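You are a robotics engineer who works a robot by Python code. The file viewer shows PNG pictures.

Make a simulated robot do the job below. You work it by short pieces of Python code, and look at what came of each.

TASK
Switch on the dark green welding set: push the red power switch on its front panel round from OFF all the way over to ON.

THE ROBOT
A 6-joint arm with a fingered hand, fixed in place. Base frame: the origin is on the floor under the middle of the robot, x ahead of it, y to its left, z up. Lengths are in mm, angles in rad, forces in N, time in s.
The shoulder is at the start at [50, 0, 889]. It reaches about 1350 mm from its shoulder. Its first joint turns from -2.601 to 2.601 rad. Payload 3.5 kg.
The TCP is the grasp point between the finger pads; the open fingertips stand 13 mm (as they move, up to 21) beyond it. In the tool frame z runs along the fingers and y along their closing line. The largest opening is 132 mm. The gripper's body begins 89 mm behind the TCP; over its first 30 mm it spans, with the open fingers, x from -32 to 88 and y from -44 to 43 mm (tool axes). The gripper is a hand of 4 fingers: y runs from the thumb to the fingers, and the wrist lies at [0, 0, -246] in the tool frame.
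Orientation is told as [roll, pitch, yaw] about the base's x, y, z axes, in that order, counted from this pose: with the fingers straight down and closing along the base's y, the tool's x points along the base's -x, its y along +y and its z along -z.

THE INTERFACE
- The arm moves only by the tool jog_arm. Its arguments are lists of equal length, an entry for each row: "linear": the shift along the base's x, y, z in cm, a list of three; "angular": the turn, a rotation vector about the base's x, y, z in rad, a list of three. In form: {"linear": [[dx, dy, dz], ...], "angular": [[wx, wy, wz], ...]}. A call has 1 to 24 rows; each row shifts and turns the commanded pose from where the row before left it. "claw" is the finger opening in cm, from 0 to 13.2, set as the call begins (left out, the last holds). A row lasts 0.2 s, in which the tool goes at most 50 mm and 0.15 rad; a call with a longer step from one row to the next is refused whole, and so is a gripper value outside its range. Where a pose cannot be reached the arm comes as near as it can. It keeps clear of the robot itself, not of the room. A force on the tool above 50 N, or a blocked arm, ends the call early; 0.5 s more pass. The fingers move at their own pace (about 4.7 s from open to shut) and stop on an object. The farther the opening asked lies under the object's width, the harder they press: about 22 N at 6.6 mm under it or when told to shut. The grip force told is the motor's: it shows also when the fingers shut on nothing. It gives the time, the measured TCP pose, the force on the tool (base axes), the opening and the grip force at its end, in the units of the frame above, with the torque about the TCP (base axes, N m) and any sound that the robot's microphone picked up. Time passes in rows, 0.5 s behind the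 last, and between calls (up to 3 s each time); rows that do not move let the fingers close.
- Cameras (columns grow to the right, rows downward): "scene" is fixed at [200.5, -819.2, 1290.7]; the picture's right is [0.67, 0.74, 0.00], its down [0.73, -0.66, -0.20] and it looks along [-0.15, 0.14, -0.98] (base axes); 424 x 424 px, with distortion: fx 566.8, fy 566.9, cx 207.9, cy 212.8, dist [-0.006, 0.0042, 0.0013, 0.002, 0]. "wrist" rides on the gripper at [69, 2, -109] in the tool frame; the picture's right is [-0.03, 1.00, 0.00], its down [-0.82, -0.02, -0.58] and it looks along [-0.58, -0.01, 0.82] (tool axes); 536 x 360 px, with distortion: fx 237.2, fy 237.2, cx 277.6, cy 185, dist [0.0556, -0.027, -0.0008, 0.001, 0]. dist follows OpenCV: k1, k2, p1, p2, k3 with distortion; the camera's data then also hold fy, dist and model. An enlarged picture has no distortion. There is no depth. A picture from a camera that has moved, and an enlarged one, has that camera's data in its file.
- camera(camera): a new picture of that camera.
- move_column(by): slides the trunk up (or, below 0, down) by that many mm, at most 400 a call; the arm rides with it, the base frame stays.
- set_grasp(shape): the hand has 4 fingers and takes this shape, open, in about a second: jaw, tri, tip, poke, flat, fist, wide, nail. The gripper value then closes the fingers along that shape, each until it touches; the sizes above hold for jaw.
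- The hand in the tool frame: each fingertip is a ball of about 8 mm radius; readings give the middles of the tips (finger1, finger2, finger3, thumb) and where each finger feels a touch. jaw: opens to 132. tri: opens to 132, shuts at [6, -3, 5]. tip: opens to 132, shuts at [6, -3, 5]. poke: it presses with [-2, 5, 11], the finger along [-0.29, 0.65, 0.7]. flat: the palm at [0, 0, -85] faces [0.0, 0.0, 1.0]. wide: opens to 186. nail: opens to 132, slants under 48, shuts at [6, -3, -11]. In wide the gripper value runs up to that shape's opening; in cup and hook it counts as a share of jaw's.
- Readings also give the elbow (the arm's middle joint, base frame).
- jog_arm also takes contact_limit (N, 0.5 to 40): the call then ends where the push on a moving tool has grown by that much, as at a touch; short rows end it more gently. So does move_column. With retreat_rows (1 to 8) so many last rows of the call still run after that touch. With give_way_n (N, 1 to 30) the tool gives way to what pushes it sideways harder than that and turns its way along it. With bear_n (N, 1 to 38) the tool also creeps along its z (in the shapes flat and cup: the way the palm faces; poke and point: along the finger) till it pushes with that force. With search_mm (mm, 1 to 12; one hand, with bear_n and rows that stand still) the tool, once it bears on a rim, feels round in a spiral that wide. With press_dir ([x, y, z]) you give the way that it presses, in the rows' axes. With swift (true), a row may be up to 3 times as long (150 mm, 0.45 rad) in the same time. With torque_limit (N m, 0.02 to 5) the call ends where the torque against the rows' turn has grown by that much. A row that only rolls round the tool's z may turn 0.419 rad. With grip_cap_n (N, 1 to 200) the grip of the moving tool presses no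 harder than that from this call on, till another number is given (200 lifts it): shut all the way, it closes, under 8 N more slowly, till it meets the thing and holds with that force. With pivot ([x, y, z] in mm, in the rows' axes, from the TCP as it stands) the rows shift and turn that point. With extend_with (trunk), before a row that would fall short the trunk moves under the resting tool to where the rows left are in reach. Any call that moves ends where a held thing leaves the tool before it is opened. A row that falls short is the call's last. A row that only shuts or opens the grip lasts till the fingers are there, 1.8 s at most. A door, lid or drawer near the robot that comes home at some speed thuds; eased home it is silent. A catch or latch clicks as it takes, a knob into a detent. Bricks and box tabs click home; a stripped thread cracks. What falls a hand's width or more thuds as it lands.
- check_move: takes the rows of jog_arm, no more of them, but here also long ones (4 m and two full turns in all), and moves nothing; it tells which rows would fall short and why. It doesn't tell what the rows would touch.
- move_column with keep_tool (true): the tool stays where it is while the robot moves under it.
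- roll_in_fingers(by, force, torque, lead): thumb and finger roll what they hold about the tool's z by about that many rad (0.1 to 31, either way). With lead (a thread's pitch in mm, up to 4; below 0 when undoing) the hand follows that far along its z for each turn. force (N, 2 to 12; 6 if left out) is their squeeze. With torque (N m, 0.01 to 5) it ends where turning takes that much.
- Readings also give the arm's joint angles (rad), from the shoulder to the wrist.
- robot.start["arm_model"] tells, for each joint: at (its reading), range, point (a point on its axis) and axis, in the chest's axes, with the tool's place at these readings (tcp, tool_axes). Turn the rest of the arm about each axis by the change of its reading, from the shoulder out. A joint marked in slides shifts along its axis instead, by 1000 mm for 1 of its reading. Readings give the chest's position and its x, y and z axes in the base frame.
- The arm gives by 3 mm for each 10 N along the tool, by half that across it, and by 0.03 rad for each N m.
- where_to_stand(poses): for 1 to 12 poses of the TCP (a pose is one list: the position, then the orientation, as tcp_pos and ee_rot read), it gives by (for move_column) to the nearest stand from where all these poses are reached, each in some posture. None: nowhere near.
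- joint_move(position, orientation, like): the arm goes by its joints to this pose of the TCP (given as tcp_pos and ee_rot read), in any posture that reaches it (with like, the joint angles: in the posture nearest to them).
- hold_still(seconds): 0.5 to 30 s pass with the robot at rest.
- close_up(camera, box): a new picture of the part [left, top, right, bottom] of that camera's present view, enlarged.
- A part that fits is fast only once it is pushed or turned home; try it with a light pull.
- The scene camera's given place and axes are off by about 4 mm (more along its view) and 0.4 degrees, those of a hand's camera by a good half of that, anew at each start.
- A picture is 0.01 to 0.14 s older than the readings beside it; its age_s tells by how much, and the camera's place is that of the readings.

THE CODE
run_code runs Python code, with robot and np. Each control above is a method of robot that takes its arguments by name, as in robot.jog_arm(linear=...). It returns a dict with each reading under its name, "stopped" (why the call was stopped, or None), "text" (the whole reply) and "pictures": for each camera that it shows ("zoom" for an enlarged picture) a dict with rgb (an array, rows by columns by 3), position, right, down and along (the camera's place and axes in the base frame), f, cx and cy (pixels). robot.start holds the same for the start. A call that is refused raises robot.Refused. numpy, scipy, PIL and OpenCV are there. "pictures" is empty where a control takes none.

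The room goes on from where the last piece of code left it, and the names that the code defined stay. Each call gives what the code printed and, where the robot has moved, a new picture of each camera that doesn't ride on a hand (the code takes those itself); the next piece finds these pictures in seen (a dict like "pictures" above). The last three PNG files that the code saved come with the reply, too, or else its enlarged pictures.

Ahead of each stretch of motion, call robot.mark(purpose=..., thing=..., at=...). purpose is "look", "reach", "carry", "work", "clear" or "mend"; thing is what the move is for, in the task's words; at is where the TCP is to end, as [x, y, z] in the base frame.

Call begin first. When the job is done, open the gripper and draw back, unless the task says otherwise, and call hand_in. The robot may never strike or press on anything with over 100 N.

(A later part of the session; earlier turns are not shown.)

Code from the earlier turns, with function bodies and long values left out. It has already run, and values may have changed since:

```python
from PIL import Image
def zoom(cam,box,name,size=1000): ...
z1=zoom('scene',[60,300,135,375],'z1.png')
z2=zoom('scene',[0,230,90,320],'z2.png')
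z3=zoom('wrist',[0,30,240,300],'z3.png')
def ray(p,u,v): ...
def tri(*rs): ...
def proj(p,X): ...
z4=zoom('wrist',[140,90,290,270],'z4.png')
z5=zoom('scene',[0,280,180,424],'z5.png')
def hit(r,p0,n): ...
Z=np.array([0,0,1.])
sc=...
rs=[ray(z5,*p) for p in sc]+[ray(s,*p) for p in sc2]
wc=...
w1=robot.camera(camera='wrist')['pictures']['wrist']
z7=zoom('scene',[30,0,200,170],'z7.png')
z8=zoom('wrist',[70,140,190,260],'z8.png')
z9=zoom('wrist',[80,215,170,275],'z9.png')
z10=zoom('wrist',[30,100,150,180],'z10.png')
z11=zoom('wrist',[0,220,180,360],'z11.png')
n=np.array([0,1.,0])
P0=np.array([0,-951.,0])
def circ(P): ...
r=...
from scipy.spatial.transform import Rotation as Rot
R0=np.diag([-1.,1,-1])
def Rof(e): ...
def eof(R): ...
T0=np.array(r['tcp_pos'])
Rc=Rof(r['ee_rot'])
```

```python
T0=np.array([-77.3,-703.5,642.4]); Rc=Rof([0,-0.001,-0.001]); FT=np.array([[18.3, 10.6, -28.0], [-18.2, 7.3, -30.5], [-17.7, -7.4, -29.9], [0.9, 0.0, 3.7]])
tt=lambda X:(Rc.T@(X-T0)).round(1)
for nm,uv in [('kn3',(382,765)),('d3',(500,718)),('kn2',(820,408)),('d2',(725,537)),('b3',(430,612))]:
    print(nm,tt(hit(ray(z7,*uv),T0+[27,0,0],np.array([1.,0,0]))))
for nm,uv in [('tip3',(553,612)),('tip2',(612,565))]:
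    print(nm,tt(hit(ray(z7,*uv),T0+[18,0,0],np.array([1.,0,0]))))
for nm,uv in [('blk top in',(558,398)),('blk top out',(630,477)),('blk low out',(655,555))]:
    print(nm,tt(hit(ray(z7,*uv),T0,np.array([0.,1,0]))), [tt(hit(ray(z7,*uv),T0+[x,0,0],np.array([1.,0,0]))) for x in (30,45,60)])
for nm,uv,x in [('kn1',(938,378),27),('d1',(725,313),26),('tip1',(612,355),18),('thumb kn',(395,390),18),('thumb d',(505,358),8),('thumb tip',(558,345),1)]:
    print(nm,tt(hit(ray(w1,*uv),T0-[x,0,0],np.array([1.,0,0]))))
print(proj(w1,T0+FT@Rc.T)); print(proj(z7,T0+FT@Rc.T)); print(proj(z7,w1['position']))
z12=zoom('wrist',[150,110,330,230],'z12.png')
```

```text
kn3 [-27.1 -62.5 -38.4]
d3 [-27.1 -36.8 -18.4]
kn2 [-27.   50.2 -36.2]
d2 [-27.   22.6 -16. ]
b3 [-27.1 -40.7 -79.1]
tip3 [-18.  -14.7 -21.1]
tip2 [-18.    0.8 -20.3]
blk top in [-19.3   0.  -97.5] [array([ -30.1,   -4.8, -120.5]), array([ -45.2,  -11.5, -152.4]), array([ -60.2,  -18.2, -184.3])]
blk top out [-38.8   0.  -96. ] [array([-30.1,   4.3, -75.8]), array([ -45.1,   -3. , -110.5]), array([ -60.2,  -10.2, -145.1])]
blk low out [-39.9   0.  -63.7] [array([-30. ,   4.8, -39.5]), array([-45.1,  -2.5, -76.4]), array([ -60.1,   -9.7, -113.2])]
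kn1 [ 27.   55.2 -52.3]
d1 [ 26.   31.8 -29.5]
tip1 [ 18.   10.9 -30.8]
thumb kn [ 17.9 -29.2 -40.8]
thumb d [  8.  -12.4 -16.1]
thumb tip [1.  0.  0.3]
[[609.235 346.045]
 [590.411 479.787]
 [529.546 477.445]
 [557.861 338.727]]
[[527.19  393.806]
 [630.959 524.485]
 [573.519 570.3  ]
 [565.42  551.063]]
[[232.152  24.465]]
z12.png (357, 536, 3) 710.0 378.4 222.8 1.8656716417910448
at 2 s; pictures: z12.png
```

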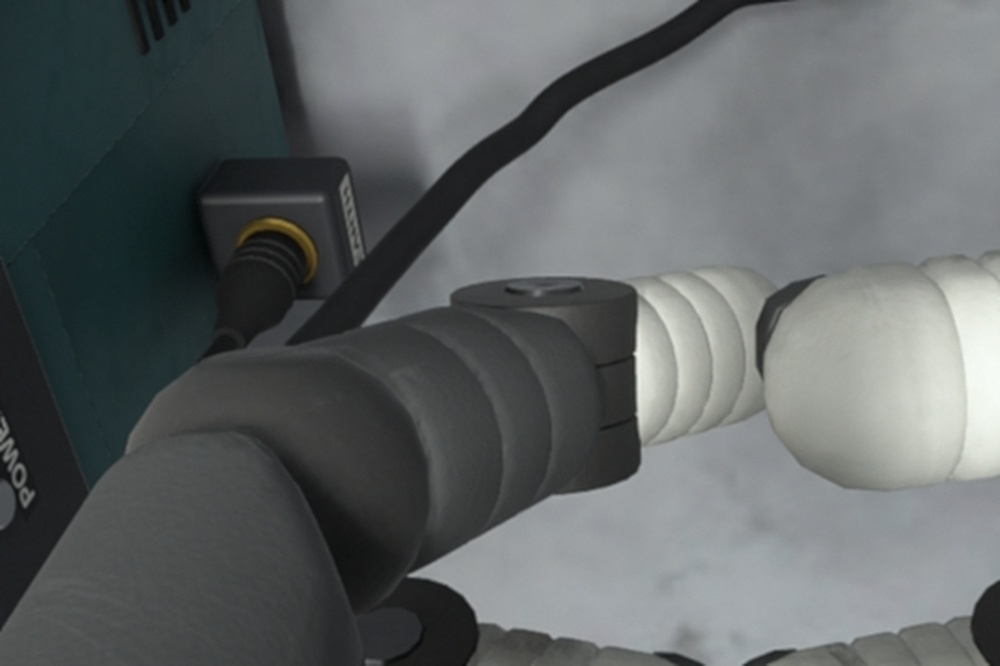

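```python
from scipy.optimize import least_squares
obs=[((z2,497,432),(z10,688,144)),((z2,418,230),(z10,424,414)),((z2,342,600),(z8,80,290)),((z2,276,177),(z3,286,56)),((z2,288,640),(z3,65,466)),
((z1,185,487),(z9,150,367)),((z1,225,532),(z9,173,400)),((z1,708,752),(z8,628,333)),((z1,255,210),(z10,890,513)),((z1,210,83),(z10,855,532)),((z1,681,472),(z9,676,224)),((z1,534,907),(z11,551,250))]
tipobs=[((z7,553,612),T0+Rc@FT[2]),((z7,612,565),T0+Rc@FT[1])]
def cr(r_,q): return r_[0]+q[:3],Rot.from_rotvec(q[3:]).apply(r_[1])
def res(q):
    e=list(q[:3]/[3,3,5])+list(q[3:6]/0.005)+list(q[6:9]/1.6)+list(q[9:12]/0.003)
    for a,b in obs:
        o1,d1=cr(ray(*a),q[:6]);o2,d2=cr(ray(*b),q[6:]);c=np.cross(d1,d2)
        e.append((o1-o2)@c/np.linalg.norm(c)/0.7)
    for a,X in tipobs:
        o1,d1=cr(ray(*a),q[:6]); e+=list(np.cross(X-o1,d1)/1.5)
    return e
sol=least_squares(res,np.zeros(12),loss='soft_l1');Q=sol.x;print(Q,np.round(sol.fun,1))
for a,b in obs: print(a[1:],tri(cr(ray(*a),Q[:6]),cr(ray(*b),Q[6:])))
rs2=[cr(x,Q[:6]) for x in rs]
cab=[]
for pic,p in [(z11,p) for p in [(90,578),(170,575),(250,553),(330,520),(390,497),(435,480)]]+[(z4,p) for p in wc]:
    r_=cr(ray(pic,*p),Q[6:]);rr=[]
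    for i in range(len(rs2)-1):
        for t in np.linspace(0,1,10,endpoint=False):
            d=rs2[i][1]*(1-t)+rs2[i+1][1]*t; d/=np.linalg.norm(d)
            X,e=tri(r_,(rs2[i][0],d)); rr.append((e[0],i+t,X))
    e,i,X=min(rr,key=lambda x:x[0]); cab.append(X); print(p,round(e,1),round(i,1),X.round())
for p in sc[4:10]: print(p,[hit(cr(ray(z5,*p),Q[:6]),[0,0,z_],Z).round() for z_ in (610,580,550,520)])
```

```text
[-0.806  2.036  1.331  0.01   0.003  0.001  0.023 -1.124 -0.136 -0.001
 -0.    -0.001] [ -0.3   0.7   0.3   2.1   0.6   0.1   0.   -0.7  -0.1  -0.3  -0.1  -0.3
   1.1   0.4   0.4  -3.5 -11.    0.1  -0.2  -0.2   0.3   0.7  -0.4   0.4
  -0.   -0.1  -0.    0.3  -0.   -0.1]
(497, 432) (array([ -37.197, -932.534,  426.864]), [0.3985346317269058, 0.39853463172697373])
(418, 230) (array([ -36.695, -911.329,  524.335]), [0.1518749016719097, 0.15187490167190074])
(342, 600) (array([  -0.597, -942.355,  548.971]), [0.1227574839695054, 0.12275748396955595])
(276, 177) (array([-108.226, -942.951,  362.208]), [1.232545086052076, 1.2325450860523943])
(288, 640) (array([   5.343, -946.365,  584.554]), [3.840078166899814, 3.8400781668997124])
(185, 487) (array([  88.805, -943.026,  548.238]), [0.05013103949793857, 0.05013103949802341])
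(225, 532) (array([  94.602, -942.936,  548.241]), [0.057363778513872, 0.057363778513894334])
(708, 752) (array([ 129.929, -942.44 ,  400.415]), [0.07871473681935245, 0.07871473681944725])
(255, 210) (array([  47.823, -941.977,  400.645]), [0.09858186146529509, 0.09858186146548233])
(210, 83) (array([  37.744, -933.153,  425.621]), [0.23183400806459153, 0.23183400806437204])
(681, 472) (array([ 114.766, -912.23 ,  502.978]), [0.1296457821679037, 0.12964578216834002])
(534, 907) (array([ 141.503, -942.999,  548.392]), [0.1496841816824473, 0.14968418168255102])
(90, 578) 0.4 1.0 [ 117. -978.  646.]
(170, 575) 0.2 1.7 [ 119. -963.  644.]
(250, 553) 0.2 2.5 [ 119. -948.  640.]
(330, 520) 0.3 3.3 [ 119. -935.  633.]
(390, 497) 0.2 3.8 [ 121. -927.  627.]
(435, 480) 0.1 4.2 [ 124. -921.  622.]
(335, 555) 0.3 8.3 [ 118. -869.  510.]
(375, 485) 0.2 8.9 [ 113. -862.  477.]
(400, 420) 0.0 9.0 [ 109. -862.  438.]
(425, 375) 0.0 9.5 [ 104. -857.  411.]
(445, 330) 0.0 9.8 [  99. -855.  379.]
(490, 280) 0.0 10.7 [ 100. -843.  329.]
(540, 222) 0.3 11.7 [ 100. -828.  260.]
(580, 180) 0.3 12.6 [  97. -811.  204.]
(612, 160) 0.2 13.9 [  99. -794.  169.]
(635, 133) 0.0 14.2 [  95. -780.  130.]
(700, 102) 1.2 15.0 [  88. -732.   88.]
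(748, 68) 0.6 15.8 [  77. -697.   43.]
(820, 60) 1.2 17.1 [  79. -636.   22.]
(880, 30) 0.4 17.9 [  62. -587.    1.]
(950, 22) 0.4 18.9 [  55. -531.    9.]
(500, 548) [array([ 120., -927.,  610.]), array([ 117., -932.,  580.]), array([ 113., -936.,  550.]), array([ 110., -941.,  520.])]
(600, 530) [array([ 132., -909.,  610.]), array([ 129., -913.,  580.]), array([ 126., -917.,  550.]), array([ 123., -921.,  520.])]
(660, 500) [array([ 136., -895.,  610.]), array([ 133., -899.,  580.]), array([ 130., -902.,  550.]), array([ 127., -906.,  520.])]
(710, 450) [array([ 135., -881.,  610.]), array([ 132., -883.,  580.]), array([ 129., -886.,  550.]), array([ 126., -889.,  520.])]
(745, 385) [array([ 129., -866.,  610.]), array([ 126., -868.,  580.]), array([ 123., -871.,  550.]), array([ 120., -873.,  520.])]
(785, 335) [array([ 127., -853.,  610.]), array([ 124., -855.,  580.]), array([ 121., -856.,  550.]), array([ 117., -858.,  520.])]
at 2 s; pictures: none, as the robot has not moved
```

```python
am=robot.start['arm_model']
def fk(q,chest):
    p=np.array(am['tcp'],float);R=np.array(am['tool_axes']).T
    for i in range(6,-1,-1):
        ax=np.array(am['axis'][i]);dq=q[i]-am['at'][i];pt=np.array(am['point'][i])
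        if np.linalg.norm(ax)==0: continue
        if am['slides'][i]: p=p+ax*1000*dq
        else:
            M=Rot.from_rotvec(ax*dq).as_matrix();p=pt+M@(p-pt);R=M@R
    return p+chest,R
def seg(a,b,rad,n=5): return [list(np.array(a)*(1-t)+np.array(b)*t)+[rad] for t in np.linspace(0,1,n)]
H=[]
for sx,sy in [(1,1),(-1,1),(-1,-1)]:
    H+=seg([18*sx,30*sy,-92],[18*sx,56*sy,-50],12)+seg([18*sx,56*sy,-50],[18*sx,31*sy,-28],11,4)+seg([18*sx,31*sy,-28],[18*sx,8*sy,-30],9,3)
H+=seg([18,-30,-92],[18,-34,-42],12)+seg([18,-34,-42],[8,-15,-13],10,4)
for x in (-12,12):
    for y in (-26,0,26):
        for z_ in (-105,-125): H.append([x,y,z_,22])
H+=seg([-38,0,-80],[-38,0,-110],14,3)+seg([40,0,-112],[72,0,-112],20,3)+seg([0,0,-150],[0,0,-246],48,5)
H=np.array(H)
cabp=np.array([(119,-963,644),(120,-935,632),(126,-921,620),(130,-900,590),(127,-882,555),(120,-868,510),(115,-861,477),(111,-861,438),(107,-857,408),(104,-855,375),(104,-844,322),(102,-828,255),(100,-811,198)],float)
CAB=np.concatenate([np.linspace(cabp[i],cabp[i+1],6) for i in range(len(cabp)-1)])
PY=-947.;C=np.array([120.,PY,493.])
TIP=FT[3]
def clear(T,R):
    P=T+H[:,:3]@R.T;rad=H[:,3]
    dc=(np.linalg.norm(P[:,None]-CAB[None],axis=2).min(1)-rad-7).min()
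    dp=np.where(P[:,2]<700,P[:,1]-PY-rad,999).min()
    def box(c,hs): return (np.linalg.norm(np.maximum(np.abs(P-c)-hs,0),axis=1)-rad).min()
    dy=min(box([-33,PY+16,C[2]],[6,16,25]),box([-33,PY+5,C[2]],[25,5,25]))
    dl=min(box([x,PY+5,C[2]-75],[7,5,7]) for x in (-35,42,120))
    return np.array([dc,dp,dy,dl])
def Rt(al,pi_,ro):
    z_=np.array([np.sin(al)*np.cos(pi_),-np.cos(al)*np.cos(pi_),-np.sin(pi_)])
    xa=np.array([np.cos(al),np.sin(al),0]);ya=np.cross(z_,xa)
    x_=np.cos(ro)*xa+np.sin(ro)*ya
    return np.stack([x_,np.cross(z_,x_),z_],1)
def tipat(phi,rho=15,off=13,h=23):
    d=np.array([np.sin(phi),0,-np.cos(phi)]);m=np.array([np.cos(phi),0,np.sin(phi)])
    return C+rho*d-off*m+[0,h,0],m
fd=np.array([-0.29,0.65,0.7])
out=[]
for al in (40,45,50,55,60):
  for pi_ in (-10,0,10,20,30,40):
    for ro in range(-180,180,15):
        R=Rt(*np.radians([al,pi_,ro]));cl=[];sh=[]
        for phi in np.radians([-75,-45,0,48]):
            t,m=tipat(phi);cl.append(clear(t-R@TIP,R));sh.append((R@fd)@m)
        cl=np.min(cl,0);out.append((cl.min(),al,pi_,ro,cl.round(),np.round(sh[1:],2),(R@fd).round(2)))
out.sort(key=lambda x:-x[0])
for o in [o for o in out if o[5].min()>-0.0][:40]: print(o[1:])
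```

```text
(60, 20, 0, array([ 7.,  5.,  8., 23.]), array([0.17, 0.62, 0.69]), array([ 0.62, -0.69,  0.37]))
(55, 20, 0, array([ 4.,  8., 16., 28.]), array([0.13, 0.55, 0.65]), array([ 0.55, -0.74,  0.37]))
(60, 10, 0, array([11.,  9.,  3., 17.]), array([0.02, 0.55, 0.75]), array([ 0.55, -0.65,  0.52]))
(60, 10, 15, array([ 7.,  3.,  4., 26.]), array([0.02, 0.46, 0.62]), array([ 0.46, -0.78,  0.42]))
(55, 20, 15, array([ 4.,  3., 14., 35.]), array([0.11, 0.44, 0.5 ]), array([ 0.44, -0.85,  0.28]))
(60, 10, -15, array([2., 7., 5., 6.]), array([0.05, 0.65, 0.86]), array([ 0.65, -0.5 ,  0.57]))
(55, 30, 0, array([ 2.,  3., 24., 36.]), array([0.27, 0.6 , 0.56]), array([ 0.6 , -0.77,  0.21]))
(60, 30, 0, array([ 4.,  2., 18., 31.]), array([0.32, 0.66, 0.6 ]), array([ 0.66, -0.72,  0.21]))
(50, 20, 0, array([ 1., 10., 24., 32.]), array([0.08, 0.49, 0.6 ]), array([ 0.49, -0.79,  0.37]))
(50, 30, 0, array([ 1.,  5., 29., 40.]), array([0.22, 0.53, 0.51]), array([ 0.53, -0.82,  0.21]))
(50, 30, 15, array([ 0., -0., 28., 43.]), array([0.18, 0.39, 0.36]), array([ 0.39, -0.91,  0.13]))
(50, 40, 0, array([-0., -0., 36., 47.]), array([0.35, 0.54, 0.4 ]), array([ 0.54, -0.84,  0.05]))
(60, 20, 15, array([ 9., -1.,  5., 31.]), array([0.16, 0.51, 0.55]), array([ 0.51, -0.81,  0.28]))
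(50, 20, 15, array([-1.,  6., 24., 38.]), array([0.06, 0.36, 0.45]), array([ 0.36, -0.89,  0.28]))
(45, -10, -180, array([-1., 18.,  1., 20.]), array([0.91, 0.77, 0.13]), array([ 0.77, -0.36, -0.52]))
(55, 40, 0, array([ 1., -2., 32., 44.]), array([0.4 , 0.62, 0.45]), array([ 0.62, -0.78,  0.05]))
(55, 10, -15, array([-2., 11., 14., 12.]), array([0.02, 0.6 , 0.83]), array([ 0.6 , -0.56,  0.57]))
(45, 30, 0, array([-2.,  7., 36., 43.]), array([0.17, 0.45, 0.46]), array([ 0.45, -0.86,  0.21]))
(45, 20, 0, array([-2., 12., 31., 36.]), array([0.03, 0.42, 0.56]), array([ 0.42, -0.83,  0.37]))
(60, 40, 0, array([ 2., -3., 28., 41.]), array([0.45, 0.68, 0.49]), array([ 0.68, -0.73,  0.05]))
(45, 40, 0, array([-3.,  1., 40., 48.]), array([0.3 , 0.47, 0.35]), array([ 0.47, -0.88,  0.05]))
(60, 20, -15, array([-3.,  8., 15., 15.]), array([0.21, 0.72, 0.8 ]), array([ 0.72, -0.55,  0.42]))
(55, 30, 15, array([ 5., -3., 21., 41.]), array([0.24, 0.47, 0.41]), array([ 0.47, -0.87,  0.13]))
(55, 20, 30, array([-2., -4., 18., 40.]), array([0.12, 0.33, 0.33]), array([ 0.33, -0.93,  0.15]))
(60, 10, 30, array([ 1., -4.,  8., 32.]), array([0.06, 0.37, 0.46]), array([ 0.37, -0.88,  0.29]))
(60, 10, -30, array([-4.,  2., 10.,  8.]), array([0.12, 0.74, 0.92]), array([ 0.74, -0.34,  0.58]))
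(40, 30, 0, array([-5.,  9., 42., 45.]), array([0.12, 0.38, 0.41]), array([ 0.38, -0.9 ,  0.21]))
(45, 30, 15, array([-5.,  3., 35., 46.]), array([0.13, 0.31, 0.3 ]), array([ 0.31, -0.94,  0.13]))
(40, -10, -180, array([-5., 21., 13., 21.]), array([0.89, 0.74, 0.11]), array([ 0.74, -0.43, -0.52]))
(45, 40, 15, array([-4., -5., 38., 51.]), array([0.24, 0.31, 0.19]), array([ 0.31, -0.95, -0.03]))
(40, 40, 0, array([-6.,  3., 45., 49.]), array([0.24, 0.39, 0.3 ]), array([ 0.39, -0.92,  0.05]))
(50, -10, 165, array([-4., 10., -6.,  6.]), array([0.89, 0.69, 0.04]), array([ 0.69, -0.44, -0.57]))
(60, 30, 15, array([10., -6., 15., 38.]), array([0.29, 0.54, 0.46]), array([ 0.54, -0.83,  0.13]))
(50, 30, 30, array([-7., -6., 28., 48.]), array([0.17, 0.25, 0.18]), array([ 0.25, -0.97,  0.01]))
(55, 20, -15, array([-7., 12., 21., 20.]), array([0.18, 0.67, 0.76]), array([ 0.67, -0.61,  0.42]))
(50, 20, 30, array([-7.,  1., 27., 41.]), array([0.06, 0.24, 0.28]), array([ 0.24, -0.96,  0.15]))
(55, 10, 45, array([-7., -5., 16., 37.]), array([0.06, 0.22, 0.24]), array([ 0.22, -0.97,  0.13]))
(60, 40, -15, array([-8.,  4., 24., 38.]), array([0.5, 0.8, 0.6]), array([ 0.8 , -0.59,  0.09]))
(45, -10, 165, array([-8., 14.,  5., 11.]), array([0.87, 0.65, 0.01]), array([ 0.65, -0.49, -0.57]))
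(50, 40, 15, array([ 1., -8., 32., 50.]), array([0.3 , 0.39, 0.24]), array([ 0.39, -0.92, -0.03]))
at 2 s; pictures: none, as the robot has not moved
```

```python
print(hit(ray(z5,655,925),[0,PY-3,0],n), hit(ray(z5,870,708),[0,PY-8,0],n), hit(ray(z5,655,925),[0,0,635],Z), hit(ray(z5,870,708),[0,0,30],Z))
def clear(T,R):
    P=T+H[:,:3]@R.T;rad=H[:,3]
    dc=(np.linalg.norm(P[:,None]-CAB[None],axis=2).min(1)-rad-7).min()
    def box(c,hs):
        q=np.abs(P-c)-hs
        return (np.linalg.norm(np.maximum(q,0),axis=1)+np.minimum(q.max(1),0)-rad).min()
    dp=box([40,PY-250,320],[175,250,320])
    dy=min(box([-33,PY+16,C[2]],[6,16,25]),box([-33,PY+5,C[2]],[25,5,25]))
    dl=min(box([x,PY+5,C[2]-75],[7,5,7]) for x in (-35,42,120))
    return np.array([dc,dp,dy,dl])
def tipat(phi,rho=15,off=13,h=23):
    # upper end; phi -45 deg = OFF (toward +x), +45 = ON
    d=np.array([-np.sin(phi),0,np.cos(phi)]);m=np.array([-np.cos(phi),0,-np.sin(phi)])
    return C+rho*d-off*m+[0,h,0],m
def ik(T,R,q0):
    def f(v):
        q=[v[0],0,v[1]/2,v[1]/2,v[2],v[3],v[4]]
        p,Rr=fk(q,np.array([-1,-0.4,v[5]*1000]));return np.r_[(p-T)/200,Rot.from_matrix(Rr@R.T).as_rotvec()]
    s_=least_squares(f,q0);return s_.x,s_.cost
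q0=np.array([1.749,0.235,0,-1.571,2.964,0.8888])
out=[]
for al in (-50,-55,-60,-65,-70,-75):
  for pi_ in (-20,-10,0,10,20,30):
    for ro in range(-180,180,10):
        R=Rt(*np.radians([al,pi_,ro]));cl=[];sh=[]
        for phi in np.radians([-75,-45,0,48]):
            t,m=tipat(phi);cl.append(clear(t-R@TIP,R));sh.append((R@fd)@m)
        cl=np.min(cl,0);out.append((cl.min(),al,pi_,ro,cl.round(),np.round(sh[1:],2),(R@fd).round(2)))
out.sort(key=lambda x:-x[0])
for o in [o for o in out if o[5].min()>-0.15][:25]:
    R=Rt(*np.radians(o[1:4]));print(o[1:],ik(tipat(0)[0],R,q0)[0])
```

```text
[ 202.719 -950.     659.683] [ 199.789 -955.     133.001] [ 202.806 -955.116  635.   ] [ 199.726 -967.082   30.   ]
(-55, -10, 170, array([ 10.,  13., 131.,  36.]), array([0.  , 0.56, 0.79]), array([-0.56, -0.61, -0.56])) [ 1.225  0.354 -1.751 -1.31   4.585  0.465]
(-60, -20, 170, array([ 12.,  10., 128.,  21.]), array([0.2 , 0.69, 0.76]), array([-0.69, -0.6 , -0.41])) [ 1.232  0.376 -1.925 -1.397  4.602  0.424]
(-55, -20, 170, array([  9.,  12., 125.,  22.]), array([0.16, 0.63, 0.73]), array([-0.63, -0.65, -0.41])) [ 1.238  0.357 -1.932 -1.31   4.635  0.424]
(-60, -10, 170, array([ 13.,   9., 133.,  35.]), array([0.04, 0.61, 0.83]), array([-0.61, -0.55, -0.56])) [ 1.219  0.374 -1.748 -1.401  4.568  0.465]
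(-60, -10, -180, array([ 10.,   9., 132.,  36.]), array([0.02, 0.55, 0.75]), array([-0.55, -0.65, -0.52])) [ 1.219  0.374 -1.748 -1.401  4.743  0.465]
(-65, 0, -180, array([  8.,   8., 131.,  45.]), array([-0.1 ,  0.51,  0.83]), array([-0.51, -0.56, -0.65])) [ 1.212  0.395 -1.571 -1.493  4.712  0.508]
(-70, -10, 0, array([  8.,   8., 131.,  40.]), array([ 0.99,  0.64, -0.14]), array([-0.64,  0.08,  0.76])) [ 1.215  0.416 -1.745 -1.577  1.57   0.465]
(-55, -20, -180, array([  9.,   8., 126.,  23.]), array([0.13, 0.55, 0.65]), array([-0.55, -0.74, -0.37])) [ 1.238  0.357 -1.932 -1.31   4.81   0.424]
(-60, 0, 170, array([  8.,   7., 131.,  44.]), array([-0.12,  0.52,  0.86]), array([-0.52, -0.5 , -0.69])) [ 1.215  0.374 -1.571 -1.403  4.538  0.508]
(-50, -20, 170, array([  7.,  14., 123.,  23.]), array([0.12, 0.57, 0.69]), array([-0.57, -0.71, -0.41])) [ 1.245  0.338 -1.943 -1.222  4.671  0.424]
(-65, -20, 170, array([ 16.,   7., 130.,  20.]), array([0.23, 0.74, 0.8 ]), array([-0.74, -0.53, -0.41])) [ 1.229  0.396 -1.921 -1.482  4.57   0.424]
(-50, -10, 170, array([  6.,  17., 129.,  37.]), array([-0.04,  0.51,  0.76]), array([-0.51, -0.65, -0.56])) [ 1.233  0.334 -1.757 -1.216  4.603  0.465]
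(-55, -10, -180, array([  6.,  11., 130.,  37.]), array([-0.02,  0.49,  0.71]), array([-0.49, -0.7 , -0.52])) [ 1.225  0.354 -1.751 -1.31   4.759  0.465]
(-65, -10, -180, array([ 13.,   6., 133.,  34.]), array([0.06, 0.6 , 0.79]), array([-0.6 , -0.6 , -0.52])) [ 1.216  0.395 -1.746 -1.49   4.727  0.465]
(-50, -20, -180, array([  6.,  10., 124.,  25.]), array([0.08, 0.49, 0.6 ]), array([-0.49, -0.79, -0.37])) [ 1.245  0.338 -1.943 -1.222  4.845  0.424]
(-65, -10, 170, array([ 16.,   5., 134.,  33.]), array([0.07, 0.66, 0.86]), array([-0.66, -0.5 , -0.56])) [ 1.216  0.395 -1.746 -1.49   4.552  0.465]
(-60, -20, -180, array([ 13.,   5., 128.,  22.]), array([0.17, 0.62, 0.69]), array([-0.62, -0.69, -0.37])) [ 1.232  0.376 -1.925 -1.397  4.776  0.424]
(-65, 0, -10, array([  5.,   5., 133.,  44.]), array([ 0.99,  0.71, -0.04]), array([-0.71, -0.14,  0.69])) [ 1.212  0.395 -1.571 -1.493  1.396  0.508]
(-60, -10, 160, array([  8.,   5., 134.,  34.]), array([0.07, 0.68, 0.88]), array([-0.68, -0.45, -0.58])) [ 1.219  0.374 -1.748 -1.401  4.393  0.465]
(-60, 0, -20, array([  5.,   5., 132.,  44.]), array([ 0.95,  0.63, -0.11]), array([-0.63, -0.31,  0.71])) [ 1.215  0.374 -1.571 -1.403  1.222  0.508]
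(-65, -10, 0, array([  5.,  12., 132.,  41.]), array([ 0.99,  0.65, -0.13]), array([-0.65,  0.02,  0.76])) [ 1.216  0.395 -1.746 -1.49   1.585  0.465]
(-75, -10, 0, array([ 11.,   5., 131.,  39.]), array([ 0.99,  0.63, -0.14]), array([-0.63,  0.13,  0.76])) [ 1.217  0.438 -1.746 -1.662  1.555  0.465]
(-60, 0, -180, array([  5.,  11., 130.,  46.]), array([-0.13,  0.46,  0.79]), array([-0.46, -0.6 , -0.65])) [ 1.215  0.374 -1.571 -1.403  4.712  0.508]
(-60, -10, -170, array([  6.,   4., 131.,  38.]), array([0.02, 0.49, 0.67]), array([-0.49, -0.74, -0.46])) [ 1.219  0.374 -1.748 -1.401  4.917  0.465]
(-55, 0, 160, array([  4.,   7., 131.,  43.]), array([-0.12,  0.54,  0.89]), array([-0.54, -0.44, -0.71])) [ 1.221  0.353 -1.571 -1.31   4.363  0.508]
at 2 s; pictures: none, as the robot has not moved
```

```python
def tipat(phi,rho=15,off=13,h=24):
    d=np.array([np.sin(phi),0,-np.cos(phi)]);m=np.array([np.cos(phi),0,np.sin(phi)])
    return C+rho*d-off*m+[0,h,0],m
for ros in ([-10,-5,0,5,10,15],[165,170,175,180,185,190,195,200]):
  out=[]
  for a0 in (30,35,40,45,50,55):
   for a1 in (40,45,50,55,60,65):
    if not 0<=a1-a0<=12: continue
    for p0 in (-35,-30,-25,-20,-15,5,10,15,20):
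      for ro in ros:
        cl=[];sh=[]
        for phi,f,dp in [(-70,0,-2),(-45,0,0),(0,.4,3.2),(48,1,4.4)]:
            R=Rt(*np.radians([a0+(a1-a0)*f,p0+dp,ro]))
            t,m=tipat(np.radians(phi));cl.append(clear(t-R@TIP,R));sh.append((R@fd)@m)
        cl=np.min(cl,0);out.append((min(cl[0],cl[1],cl[2]-6,cl[3]),a0,a1,p0,ro,cl.round(),np.round(sh[1:],2)))
  out.sort(key=lambda x:-x[0])
  for o in [o for o in out if o[6].min()>-0.08][:8]: print(o[1:],ik(tipat(0)[0],Rt(*np.radians([o[1],o[3],o[4]])),q0)[0])
  print()
```

```text
(50, 60, 10, 0, array([ 9.,  8., 19., 20.]), array([-0.06,  0.5 ,  0.73])) [ 1.736  0.297  1.369 -1.047  4.814  0.521]
(55, 60, 10, 0, array([ 9.,  8., 14., 20.]), array([-0.02,  0.54,  0.73])) [ 1.748  0.316  1.379 -1.145  4.792  0.521]
(50, 55, 10, 5, array([ 8.,  9., 23., 29.]), array([-0.07,  0.44,  0.64])) [ 1.736  0.297  1.369 -1.047  4.902  0.521]
(55, 55, 10, 5, array([ 8.,  9., 14., 27.]), array([-0.03,  0.48,  0.64])) [ 1.748  0.316  1.379 -1.145  4.88   0.521]
(45, 55, 15, 5, array([ 8.,  7., 29., 32.]), array([-0.05,  0.42,  0.61])) [ 1.716  0.282  1.248 -0.956  4.99   0.542]
(50, 55, 15, 5, array([ 8.,  7., 23., 32.]), array([-0.  ,  0.46,  0.61])) [ 1.731  0.3    1.268 -1.053  4.953  0.542]
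(55, 55, 15, 5, array([ 8.,  7., 14., 30.]), array([0.05, 0.51, 0.61])) [ 1.743  0.318  1.283 -1.148  4.92   0.542]
(50, 60, 15, 0, array([ 7.,  6., 20., 23.]), array([0.01, 0.53, 0.69])) [ 1.731  0.3    1.268 -1.053  4.866  0.542]

(45, 55, -30, 180, array([ 7.,  6., 12.,  6.]), array([0.76, 0.88, 0.4 ])) [ 1.69   0.297 -0.937  1.006  4.338  0.355]
(45, 55, -25, 185, array([ 4.,  7., 10.,  8.]), array([0.81, 0.89, 0.36])) [ 1.701  0.291  2.103 -0.986  1.344  0.374]
(45, 55, -30, 185, array([ 4.,  4., 17.,  5.]), array([0.77, 0.91, 0.43])) [ 1.69   0.297  2.204 -1.007  1.284  0.355]
(50, 55, -30, 180, array([ 7.,  6., 10.,  4.]), array([0.79, 0.9 , 0.4 ])) [ 1.704  0.312  2.17  -1.089  1.264  0.355]
(40, 50, -30, 180, array([ 4., 10., 18.,  7.]), array([0.73, 0.85, 0.38])) [ 1.675  0.283 -0.894  0.924  4.262  0.355]
(45, 50, -30, 180, array([ 4.,  8., 12.,  7.]), array([0.76, 0.87, 0.38])) [ 1.69   0.297 -0.937  1.006  4.338  0.355]
(50, 50, -30, 180, array([ 4.,  7., 10.,  6.]), array([0.79, 0.89, 0.38])) [ 1.704  0.312  2.17  -1.089  1.264  0.355]
(40, 50, -20, 180, array([ 3., 14., 11., 15.]), array([0.82, 0.8 , 0.23])) [ 1.692  0.271 -1.109  0.874  4.403  0.394]
at 2 s; pictures: none, as the robot has not moved
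```

```python
Rp=Rt(*np.radians([50,10,3]))
Tp=np.array([48,-880,888.8])+[0,0,246.3*Rp[2,2]]
v,c=ik(Tp,Rp,np.array([1.73,0.3,1.37,-1.05,-1.45,0.888]));print(v,c,Tp,eof(Rp))
print('clear on descent',np.min([clear(Tp-[0,0,dz],Rp) for dz in range(0,360,20)],0))
robot.mark(purpose='reach',thing='red power switch',at=[48,-880,501])
rd=robot.joint_move(position=Tp.tolist(),orientation=eof(Rp).tolist(),like=[v[0],0,v[1]/2,v[1]/2,v[2],v[3],v[4]]);print(rd['text'])
def wp(name='w.png'):
    w=robot.camera(camera='wrist')['pictures']['wrist']; w['k']=2
    Image.fromarray(w['rgb']).resize((1072,720),Image.LANCZOS).save(name);return w
w2=wp()
```

```text
[ 1.823  0.267  1.378 -1.133 -1.436  0.889] 3.319925377685973e-19 [  48.   -880.    846.03] [ 1.396  0.052 -2.278]
clear on descent [57.83  55.362 42.794 77.405]
time: 7.5
tcp_pos: [48.1, -880.1, 845.3]
ee_rot: [1.392, 0.052, -2.282]
ft_force: [0.3, -0.3, -0.4]
moment: [-0.01, -0.01, 0.01]
finger_gap: 0.0
grip_force: 0.1
shape: poke
fingertips: [[18.4, 12.1, -32.9], [-18.1, 10.7, -33.1], [-17.8, -11.3, -33.0], [0.0, 0.1, 5.2]]
joint angles: [1.824, 0.0, 0.103, 0.166, 1.375, -1.131, -1.433]
elbow: [-112.6, -625.9, 887.0]
trunk travel left (down, up): [-554.0, 416.0]
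chest position: [-1.0, -0.4, 889.3]
chest axes: [[1.0, 0.0, 0.0], [0.0, 1.0, 0.0001], [0.0, -0.0001, 1.0]]
at 8 s; pictures: scene, w.png
```

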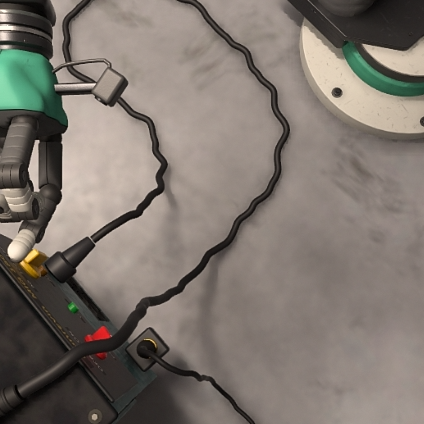

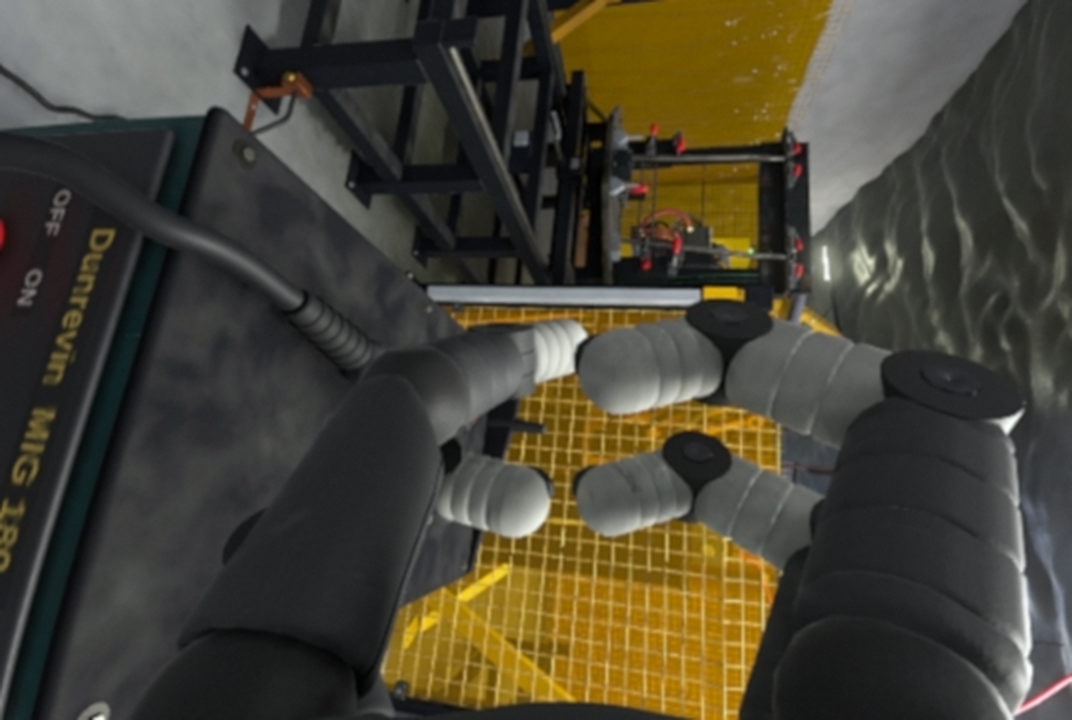

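```python
y1=zoom('wrist',[0,55,165,165],'y1.png')
y2=zoom('scene',[0,150,120,270],'y2.png')
print(proj(y2,np.array(rd['tcp_pos'])+np.array(rd['fingertips'])@Rof(rd['ee_rot']).T))
rd2=rd
for nm,a,b,c_ in [('O of ON',(z9,173,400),(w2,33,278),(z1,225,532)),('O of OFF',(z11,551,250),(w2,63,198),(z1,534,907))]:
    print(nm,tri(ray(*a),ray(*b)),tri(ray(*a),ray(*b),ray(*c_)))
```

```text
y1.png (357, 536, 3) 781.4 899.6 420.2 1.8656716417910448
y2.png (424, 424, 3) 1992.5 733.1 222.3 2.358490566037736
[[330.61  368.318]
 [-46.605 380.598]
 [ 51.025 393.495]
 [194.661 778.78 ]]
O of ON (array([  96.324, -944.317,  546.675]), [0.951835104698463, 0.951835104698389]) (array([  98.235, -949.55 ,  542.887]), [3.2764340660143096, 2.123968114572772, 4.02813294076847])
O of OFF (array([ 144.693, -944.99 ,  546.083]), [0.9748450041472853, 0.974845004147182]) (array([ 145.932, -949.307,  543.681]), [3.463952387081896, 1.7300902817171946, 4.639837987525059])
at 8 s; pictures: y1.png, y2.png
```

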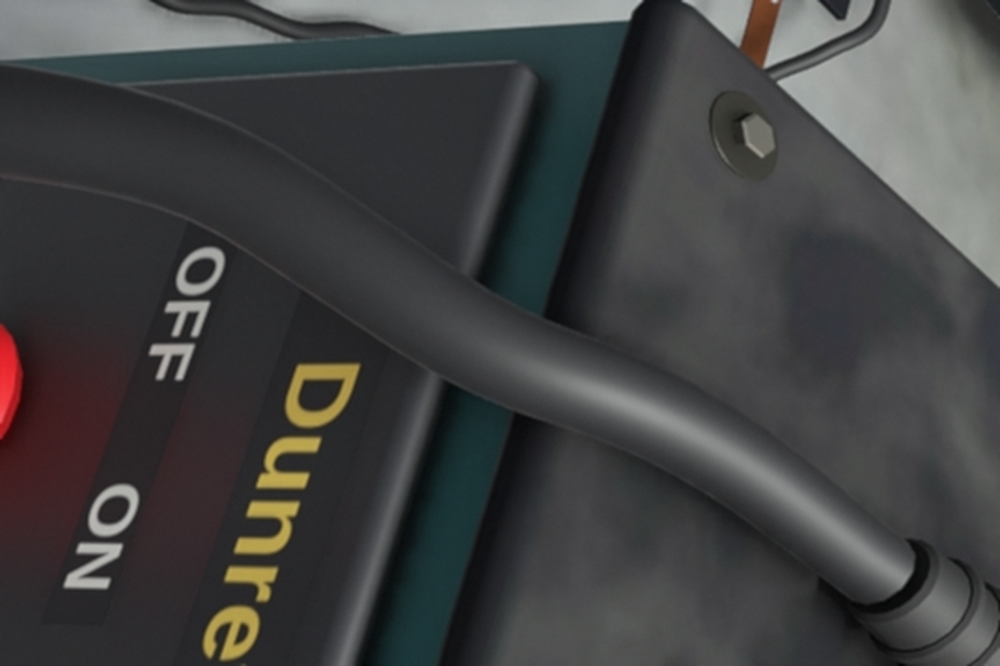

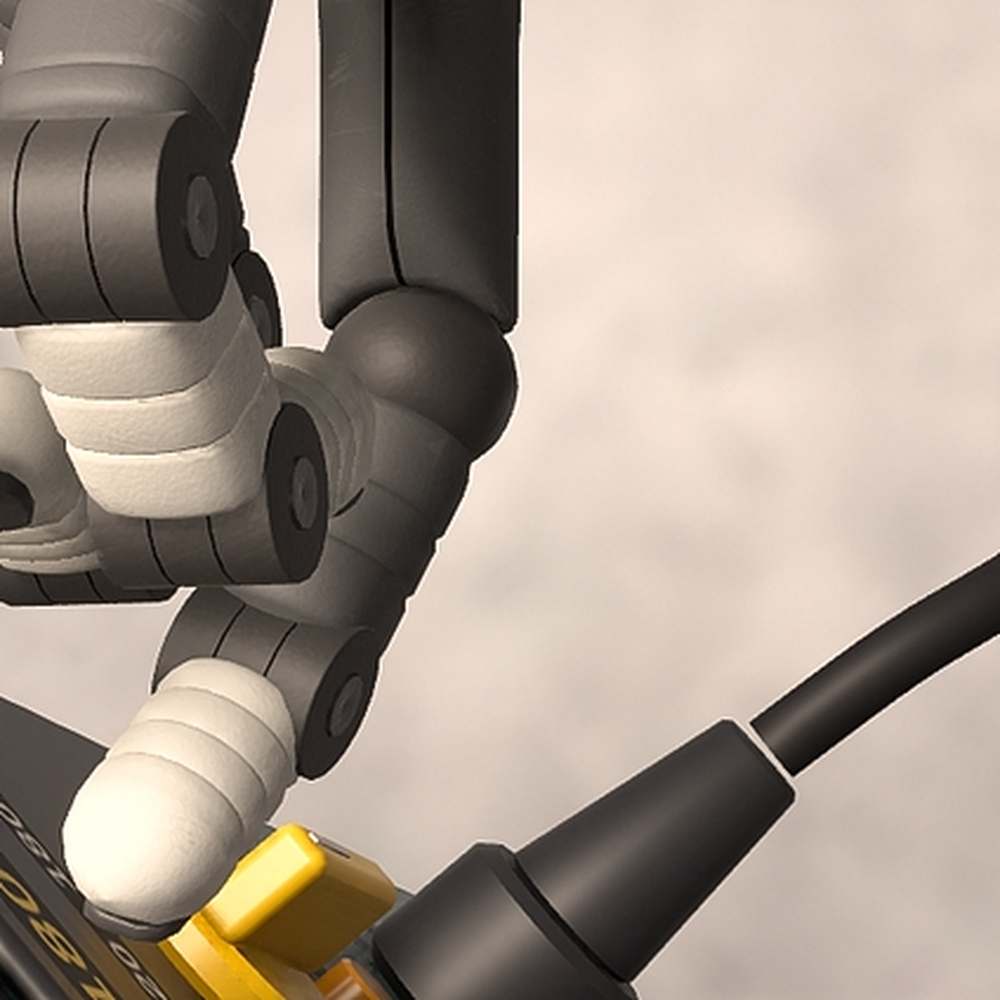

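```python
robot.mark(purpose='reach',thing='red power switch',at=[48,-880,503])
rd=robot.move_column(by=-342);print(rd['text']);rd3=rd
w3=wp()
x1=zoom('wrist',[170,20,380,160],'x1.png')
x2=zoom('scene',[40,240,170,370],'x2.png')
```

```text
time: 11.9
tcp_pos: [48.0, -880.7, 504.9]
ee_rot: [1.397, 0.055, -2.281]
ft_force: [-0.1, -0.8, 0.5]
moment: [0.02, 0.01, -0.01]
finger_gap: 0.0
grip_force: 0.1
shape: poke
fingertips: [[18.4, 12.1, -32.9], [-18.1, 10.7, -33.1], [-17.8, -11.3, -33.0], [0.0, 0.1, 5.2]]
joint angles: [1.824, 0.0, 0.103, 0.166, 1.375, -1.131, -1.433]
elbow: [-108.4, -627.5, 548.9]
trunk travel left (down, up): [-212.0, 758.0]
chest position: [-0.5, -1.4, 546.9]
chest axes: [[1.0, 0.0, 0.0], [0.0, 1.0, 0.0], [0.0, 0.0, 1.0]]
x1.png (357, 536, 3) 611.7 274.8 418.7 1.8656716417910448
x2.png (424, 424, 3) 1843.3 547.2 -88.0 2.358490566037736
at 12 s; pictures: scene, w.png, x1.png, x2.png
```

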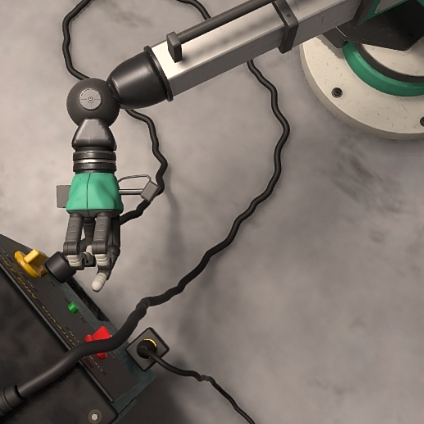

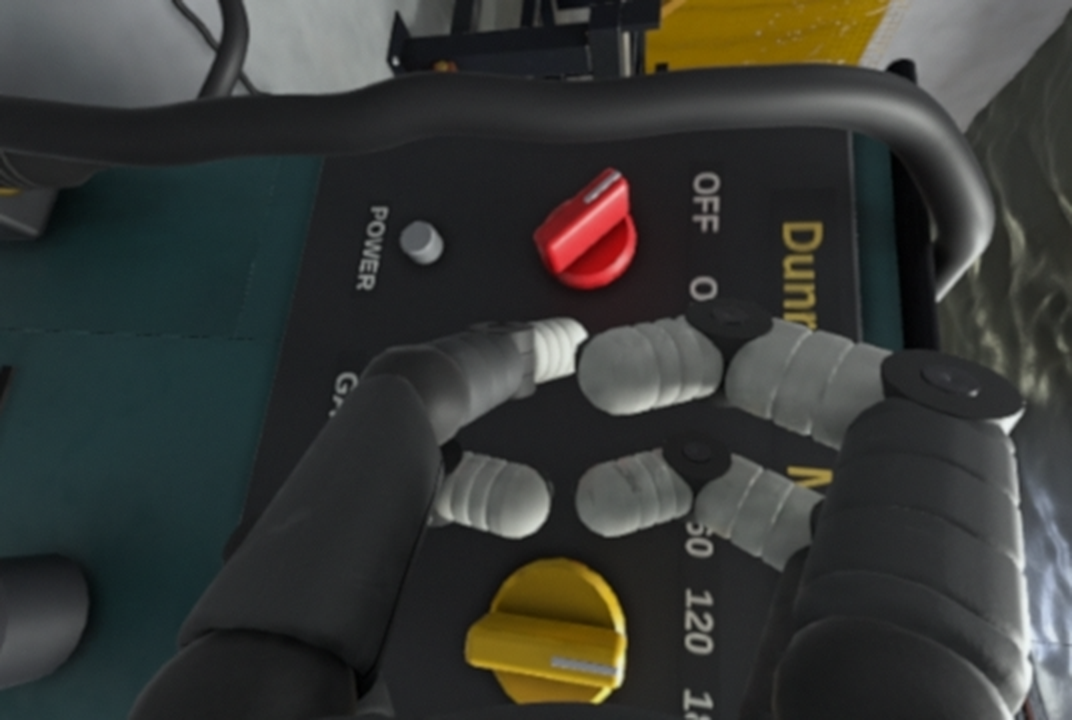

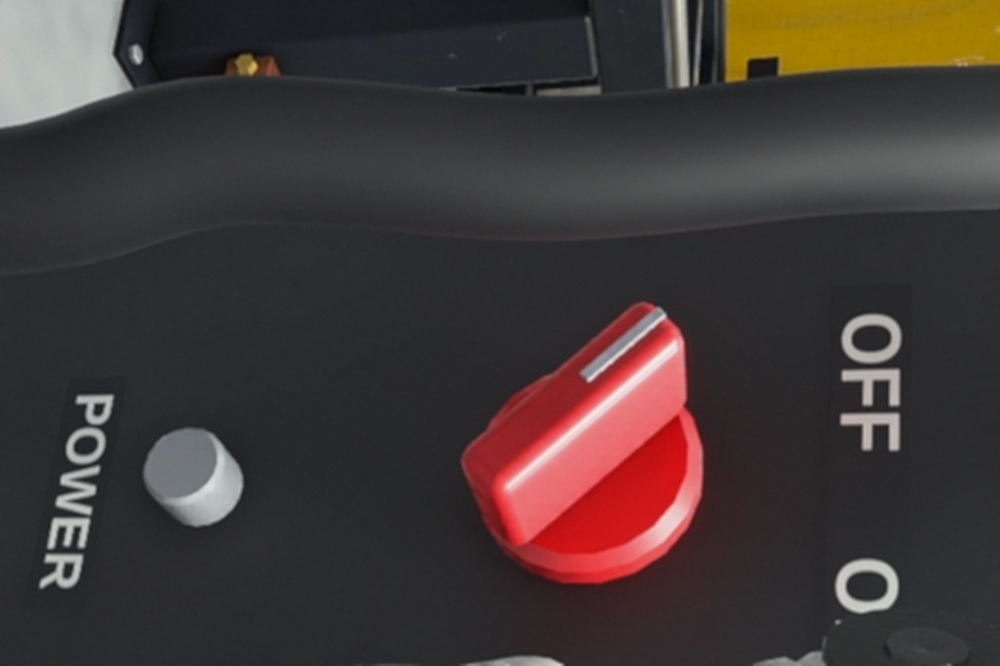

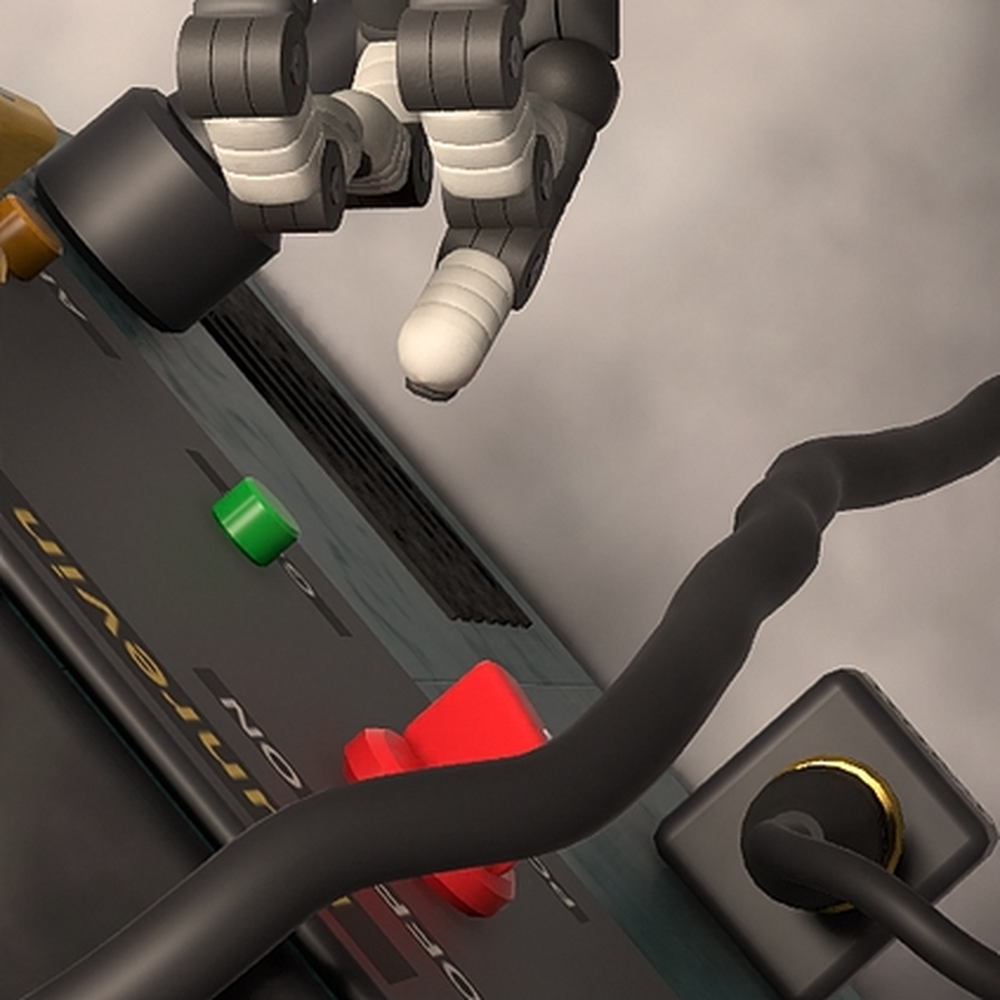

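```python
def isw(p): return abs(p['position'][2]-1290.7)>1
def cray(o,q):
    p=o[0];a,d=ray(*o)
    if isw(p):
        M=np.stack([p['right'],p['down'],p['along']],1)
        return a+M@q[6:9],Rot.from_rotvec(M@q[9:12]).apply(d)
    return a+q[:3],Rot.from_rotvec(q[3:6]).apply(d)
tr={'O_ON':[(z1,225,532),(z9,173,400),(y1,114,511),(x1,867,586)],
'O_OFF':[(z1,534,907),(z11,551,250),(y1,200,271),(x1,872,338)],
'P':[(z1,708,752),(z8,628,333),(x1,96,406)],
'mark in':[(z1,681,472),(z9,676,224),(x1,586,377)],
'lamp':[(z8,602,339),(x1,180,463)],
'green':[(z1,210,83),(z10,855,532)],
'G':[(z1,255,210),(z10,890,513),(w3,347,383)],
'ymark':[(z2,418,230),(z10,424,414),(w3,620,673)],
'ymark in':[(z10,518,348),(w3,553,661)],
'bolt':[(z5,524,931),(y1,758,134)],
'arc':[(z2,497,432),(z10,688,144)]}
def tipw(rd): return np.array(rd['tcp_pos'])+Rof(rd['ee_rot'])@np.array(rd['fingertips'][3])
to=tipobs+[((y2,148,843),tipw(rd2)),((x2,440,350),tipw(rd3))]
def res(q):
    e=list(q[:3]/[3,3,5])+list(q[3:6]/0.006)+list(q[6:9]/2)+list(q[9:12]/0.004)
    for k_,os_ in tr.items():
        rr=[cray(o,q) for o in os_];X,_=tri(*rr)
        for a,d in rr: e+=list(np.cross(X-a,d)/0.8)
    for o,X in to:
        a,d=cray(o,q); e+=list(np.cross(X-a,d)/0.8)
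    return e
sol=least_squares(res,np.zeros(12),loss='soft_l1',x_scale=[1,1,1,.002,.002,.002]*2);Q=sol.x;print(Q,sol.fun[-12:])
for k_,os_ in tr.items():
    X,e=tri(*[cray(o,Q) for o in os_]);print(k_,X.round(1),np.round(e,1))
PY=np.mean([tri(*[cray(o,Q) for o in tr[k_]])[0][1] for k_ in ('O_ON','O_OFF','P')]);ytop=tri(*[cray(o,Q) for o in tr['mark in']])[0][1]
print(PY,ytop)
for nm,uv,y in [('mark in',(586,377),ytop),('mark out',(663,311),ytop),('c low a',(461,460),ytop-2),('c low b',(503,497),ytop-2),('c up a',(644,301),ytop-2),('c up b',(684,335),ytop-2),('base low',(521,546),PY+9.5),('base up',(686,405),PY+9.5)]:
    print(nm,hit(cray((x1,*uv),Q),[0,y,0],n))
print(circ(np.array([hit(cray((x1,*uv),Q),[0,PY+8,0],n) for uv in [(549,376),(519,393),(492,420),(505,553),(530,569),(560,576),(595,576),(628,566),(660,547),(686,520),(700,490),(702,458),(694,420)]])))
rs2=[cray((z5,*p),Q) for p in sc]
for p in [(0,130),(100,136),(200,131),(300,124),(370,115),(440,102),(500,103),(570,110),(640,107),(720,100),(800,96),(870,100),(920,130),(955,185),(965,230)]:
    r_=cray((w3,*p),Q);rr=[]
    for i in range(len(rs2)-1):
        for t in np.linspace(0,1,20,endpoint=False):
            d=rs2[i][1]*(1-t)+rs2[i+1][1]*t; d/=np.linalg.norm(d)
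            X,e=tri(r_,(rs2[i][0],d)); rr.append((e[0],i+t,X))
    e,i,X=min(rr,key=lambda x:x[0])
    r4=[cray((z4,*p_),Q) for p_ in wc[:8]];rr=[]
    for i2 in range(len(r4)-1):
        for t in np.linspace(0,1,20,endpoint=False):
            d=r4[i2][1]*(1-t)+r4[i2+1][1]*t; d/=np.linalg.norm(d)
            X2,e2=tri(r_,(r4[0][0],d)); rr.append((e2[0],X2))
    e2,X2=min(rr,key=lambda x:x[0])
    print(p,round(e,1),round(i,1),X.round(),round(e2,1),X2.round())
```

```text
[-1.354  4.639  2.433  0.007  0.001  0.004 -1.082 -1.661  0.455 -0.002
 -0.002 -0.004] [-0.31  -0.461  0.052  0.186 -0.377 -0.149 -0.399  0.264  0.09   0.618
  0.715 -0.178]
O_ON [  95.2 -943.7  547.5] [0.5 0.2 0.3 0.4]
O_OFF [ 142.5 -943.5  547.6] [0.1 0.2 0.  0.2]
P [ 131.6 -943.5  398.4] [0.2 0.4 0.6]
mark in [ 115.7 -912.9  501.8] [0.3 0.2 0.2]
lamp [ 115.  -936.5  422.4] [0.4 0.4]
green [  38.7 -934.5  423.7] [0.1 0.1]
G [  48.8 -943.5  398. ] [0.  0.4 0.4]
ymark [ -36.4 -912.5  522.6] [0.1 0.1 0.2]
ymark in [ -36.3 -912.7  503.3] [0.1 0.1]
bolt [ 185.  -966.4  634.2] [0.2 0.2]
arc [ -36.6 -934.1  424.7] [0.3 0.3]
-943.5589258764002 -912.9016641725447
mark in [ 115.557 -912.902  501.978]
mark out [ 126.808 -912.902  513.19 ]
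c low a [ 102.715 -914.902  482.936]
c low b [  96.283 -914.902  490.25 ]
c up a [ 130.236 -914.902  509.915]
c up b [ 123.85  -914.902  516.505]
base low [  97.332 -934.059  489.706]
base up [ 123.731 -934.059  516.243]
(array([112.497, 499.446]), np.float64(20.17964810251941))
(0, 130) 0.2 10.5 [ 100. -847.  337.] 0.1 [  97. -845.  343.]
(100, 136) 0.2 10.1 [ 100. -852.  368.] 0.2 [ 101. -854.  366.]
(200, 131) 0.0 9.6 [ 103. -857.  397.] 0.3 [ 105. -859.  395.]
(300, 124) 0.0 9.2 [ 108. -861.  425.] 0.2 [ 108. -861.  425.]
(370, 115) 0.0 9.0 [ 111. -862.  446.] 0.1 [ 112. -864.  445.]
(440, 102) 0.1 9.0 [ 113. -862.  467.] 0.2 [ 115. -864.  466.]
(500, 103) 0.0 8.6 [ 116. -866.  483.] 0.1 [ 113. -863.  484.]
(570, 110) 0.0 8.0 [ 119. -874.  501.] 0.0 [ 106. -859.  505.]
(640, 107) 0.1 7.6 [ 124. -880.  521.] 0.4 [ 105. -860.  522.]
(720, 100) 0.0 7.2 [ 128. -884.  544.] 3.3 [  90. -847.  538.]
(800, 96) 0.0 6.8 [ 132. -889.  567.] 5.1 [  79. -838.  549.]
(870, 100) 0.0 6.2 [ 134. -895.  589.] 5.9 [  71. -833.  557.]
(920, 130) 0.1 5.1 [ 133. -908.  608.] 4.8 [  64. -830.  563.]
(955, 185) 0.1 4.0 [ 124. -924.  625.] 2.2 [  57. -828.  567.]
(965, 230) 0.0 2.6 [ 120. -947.  641.] 0.0 [  52. -827.  569.]
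at 12 s; pictures: none, as the robot has not moved
```

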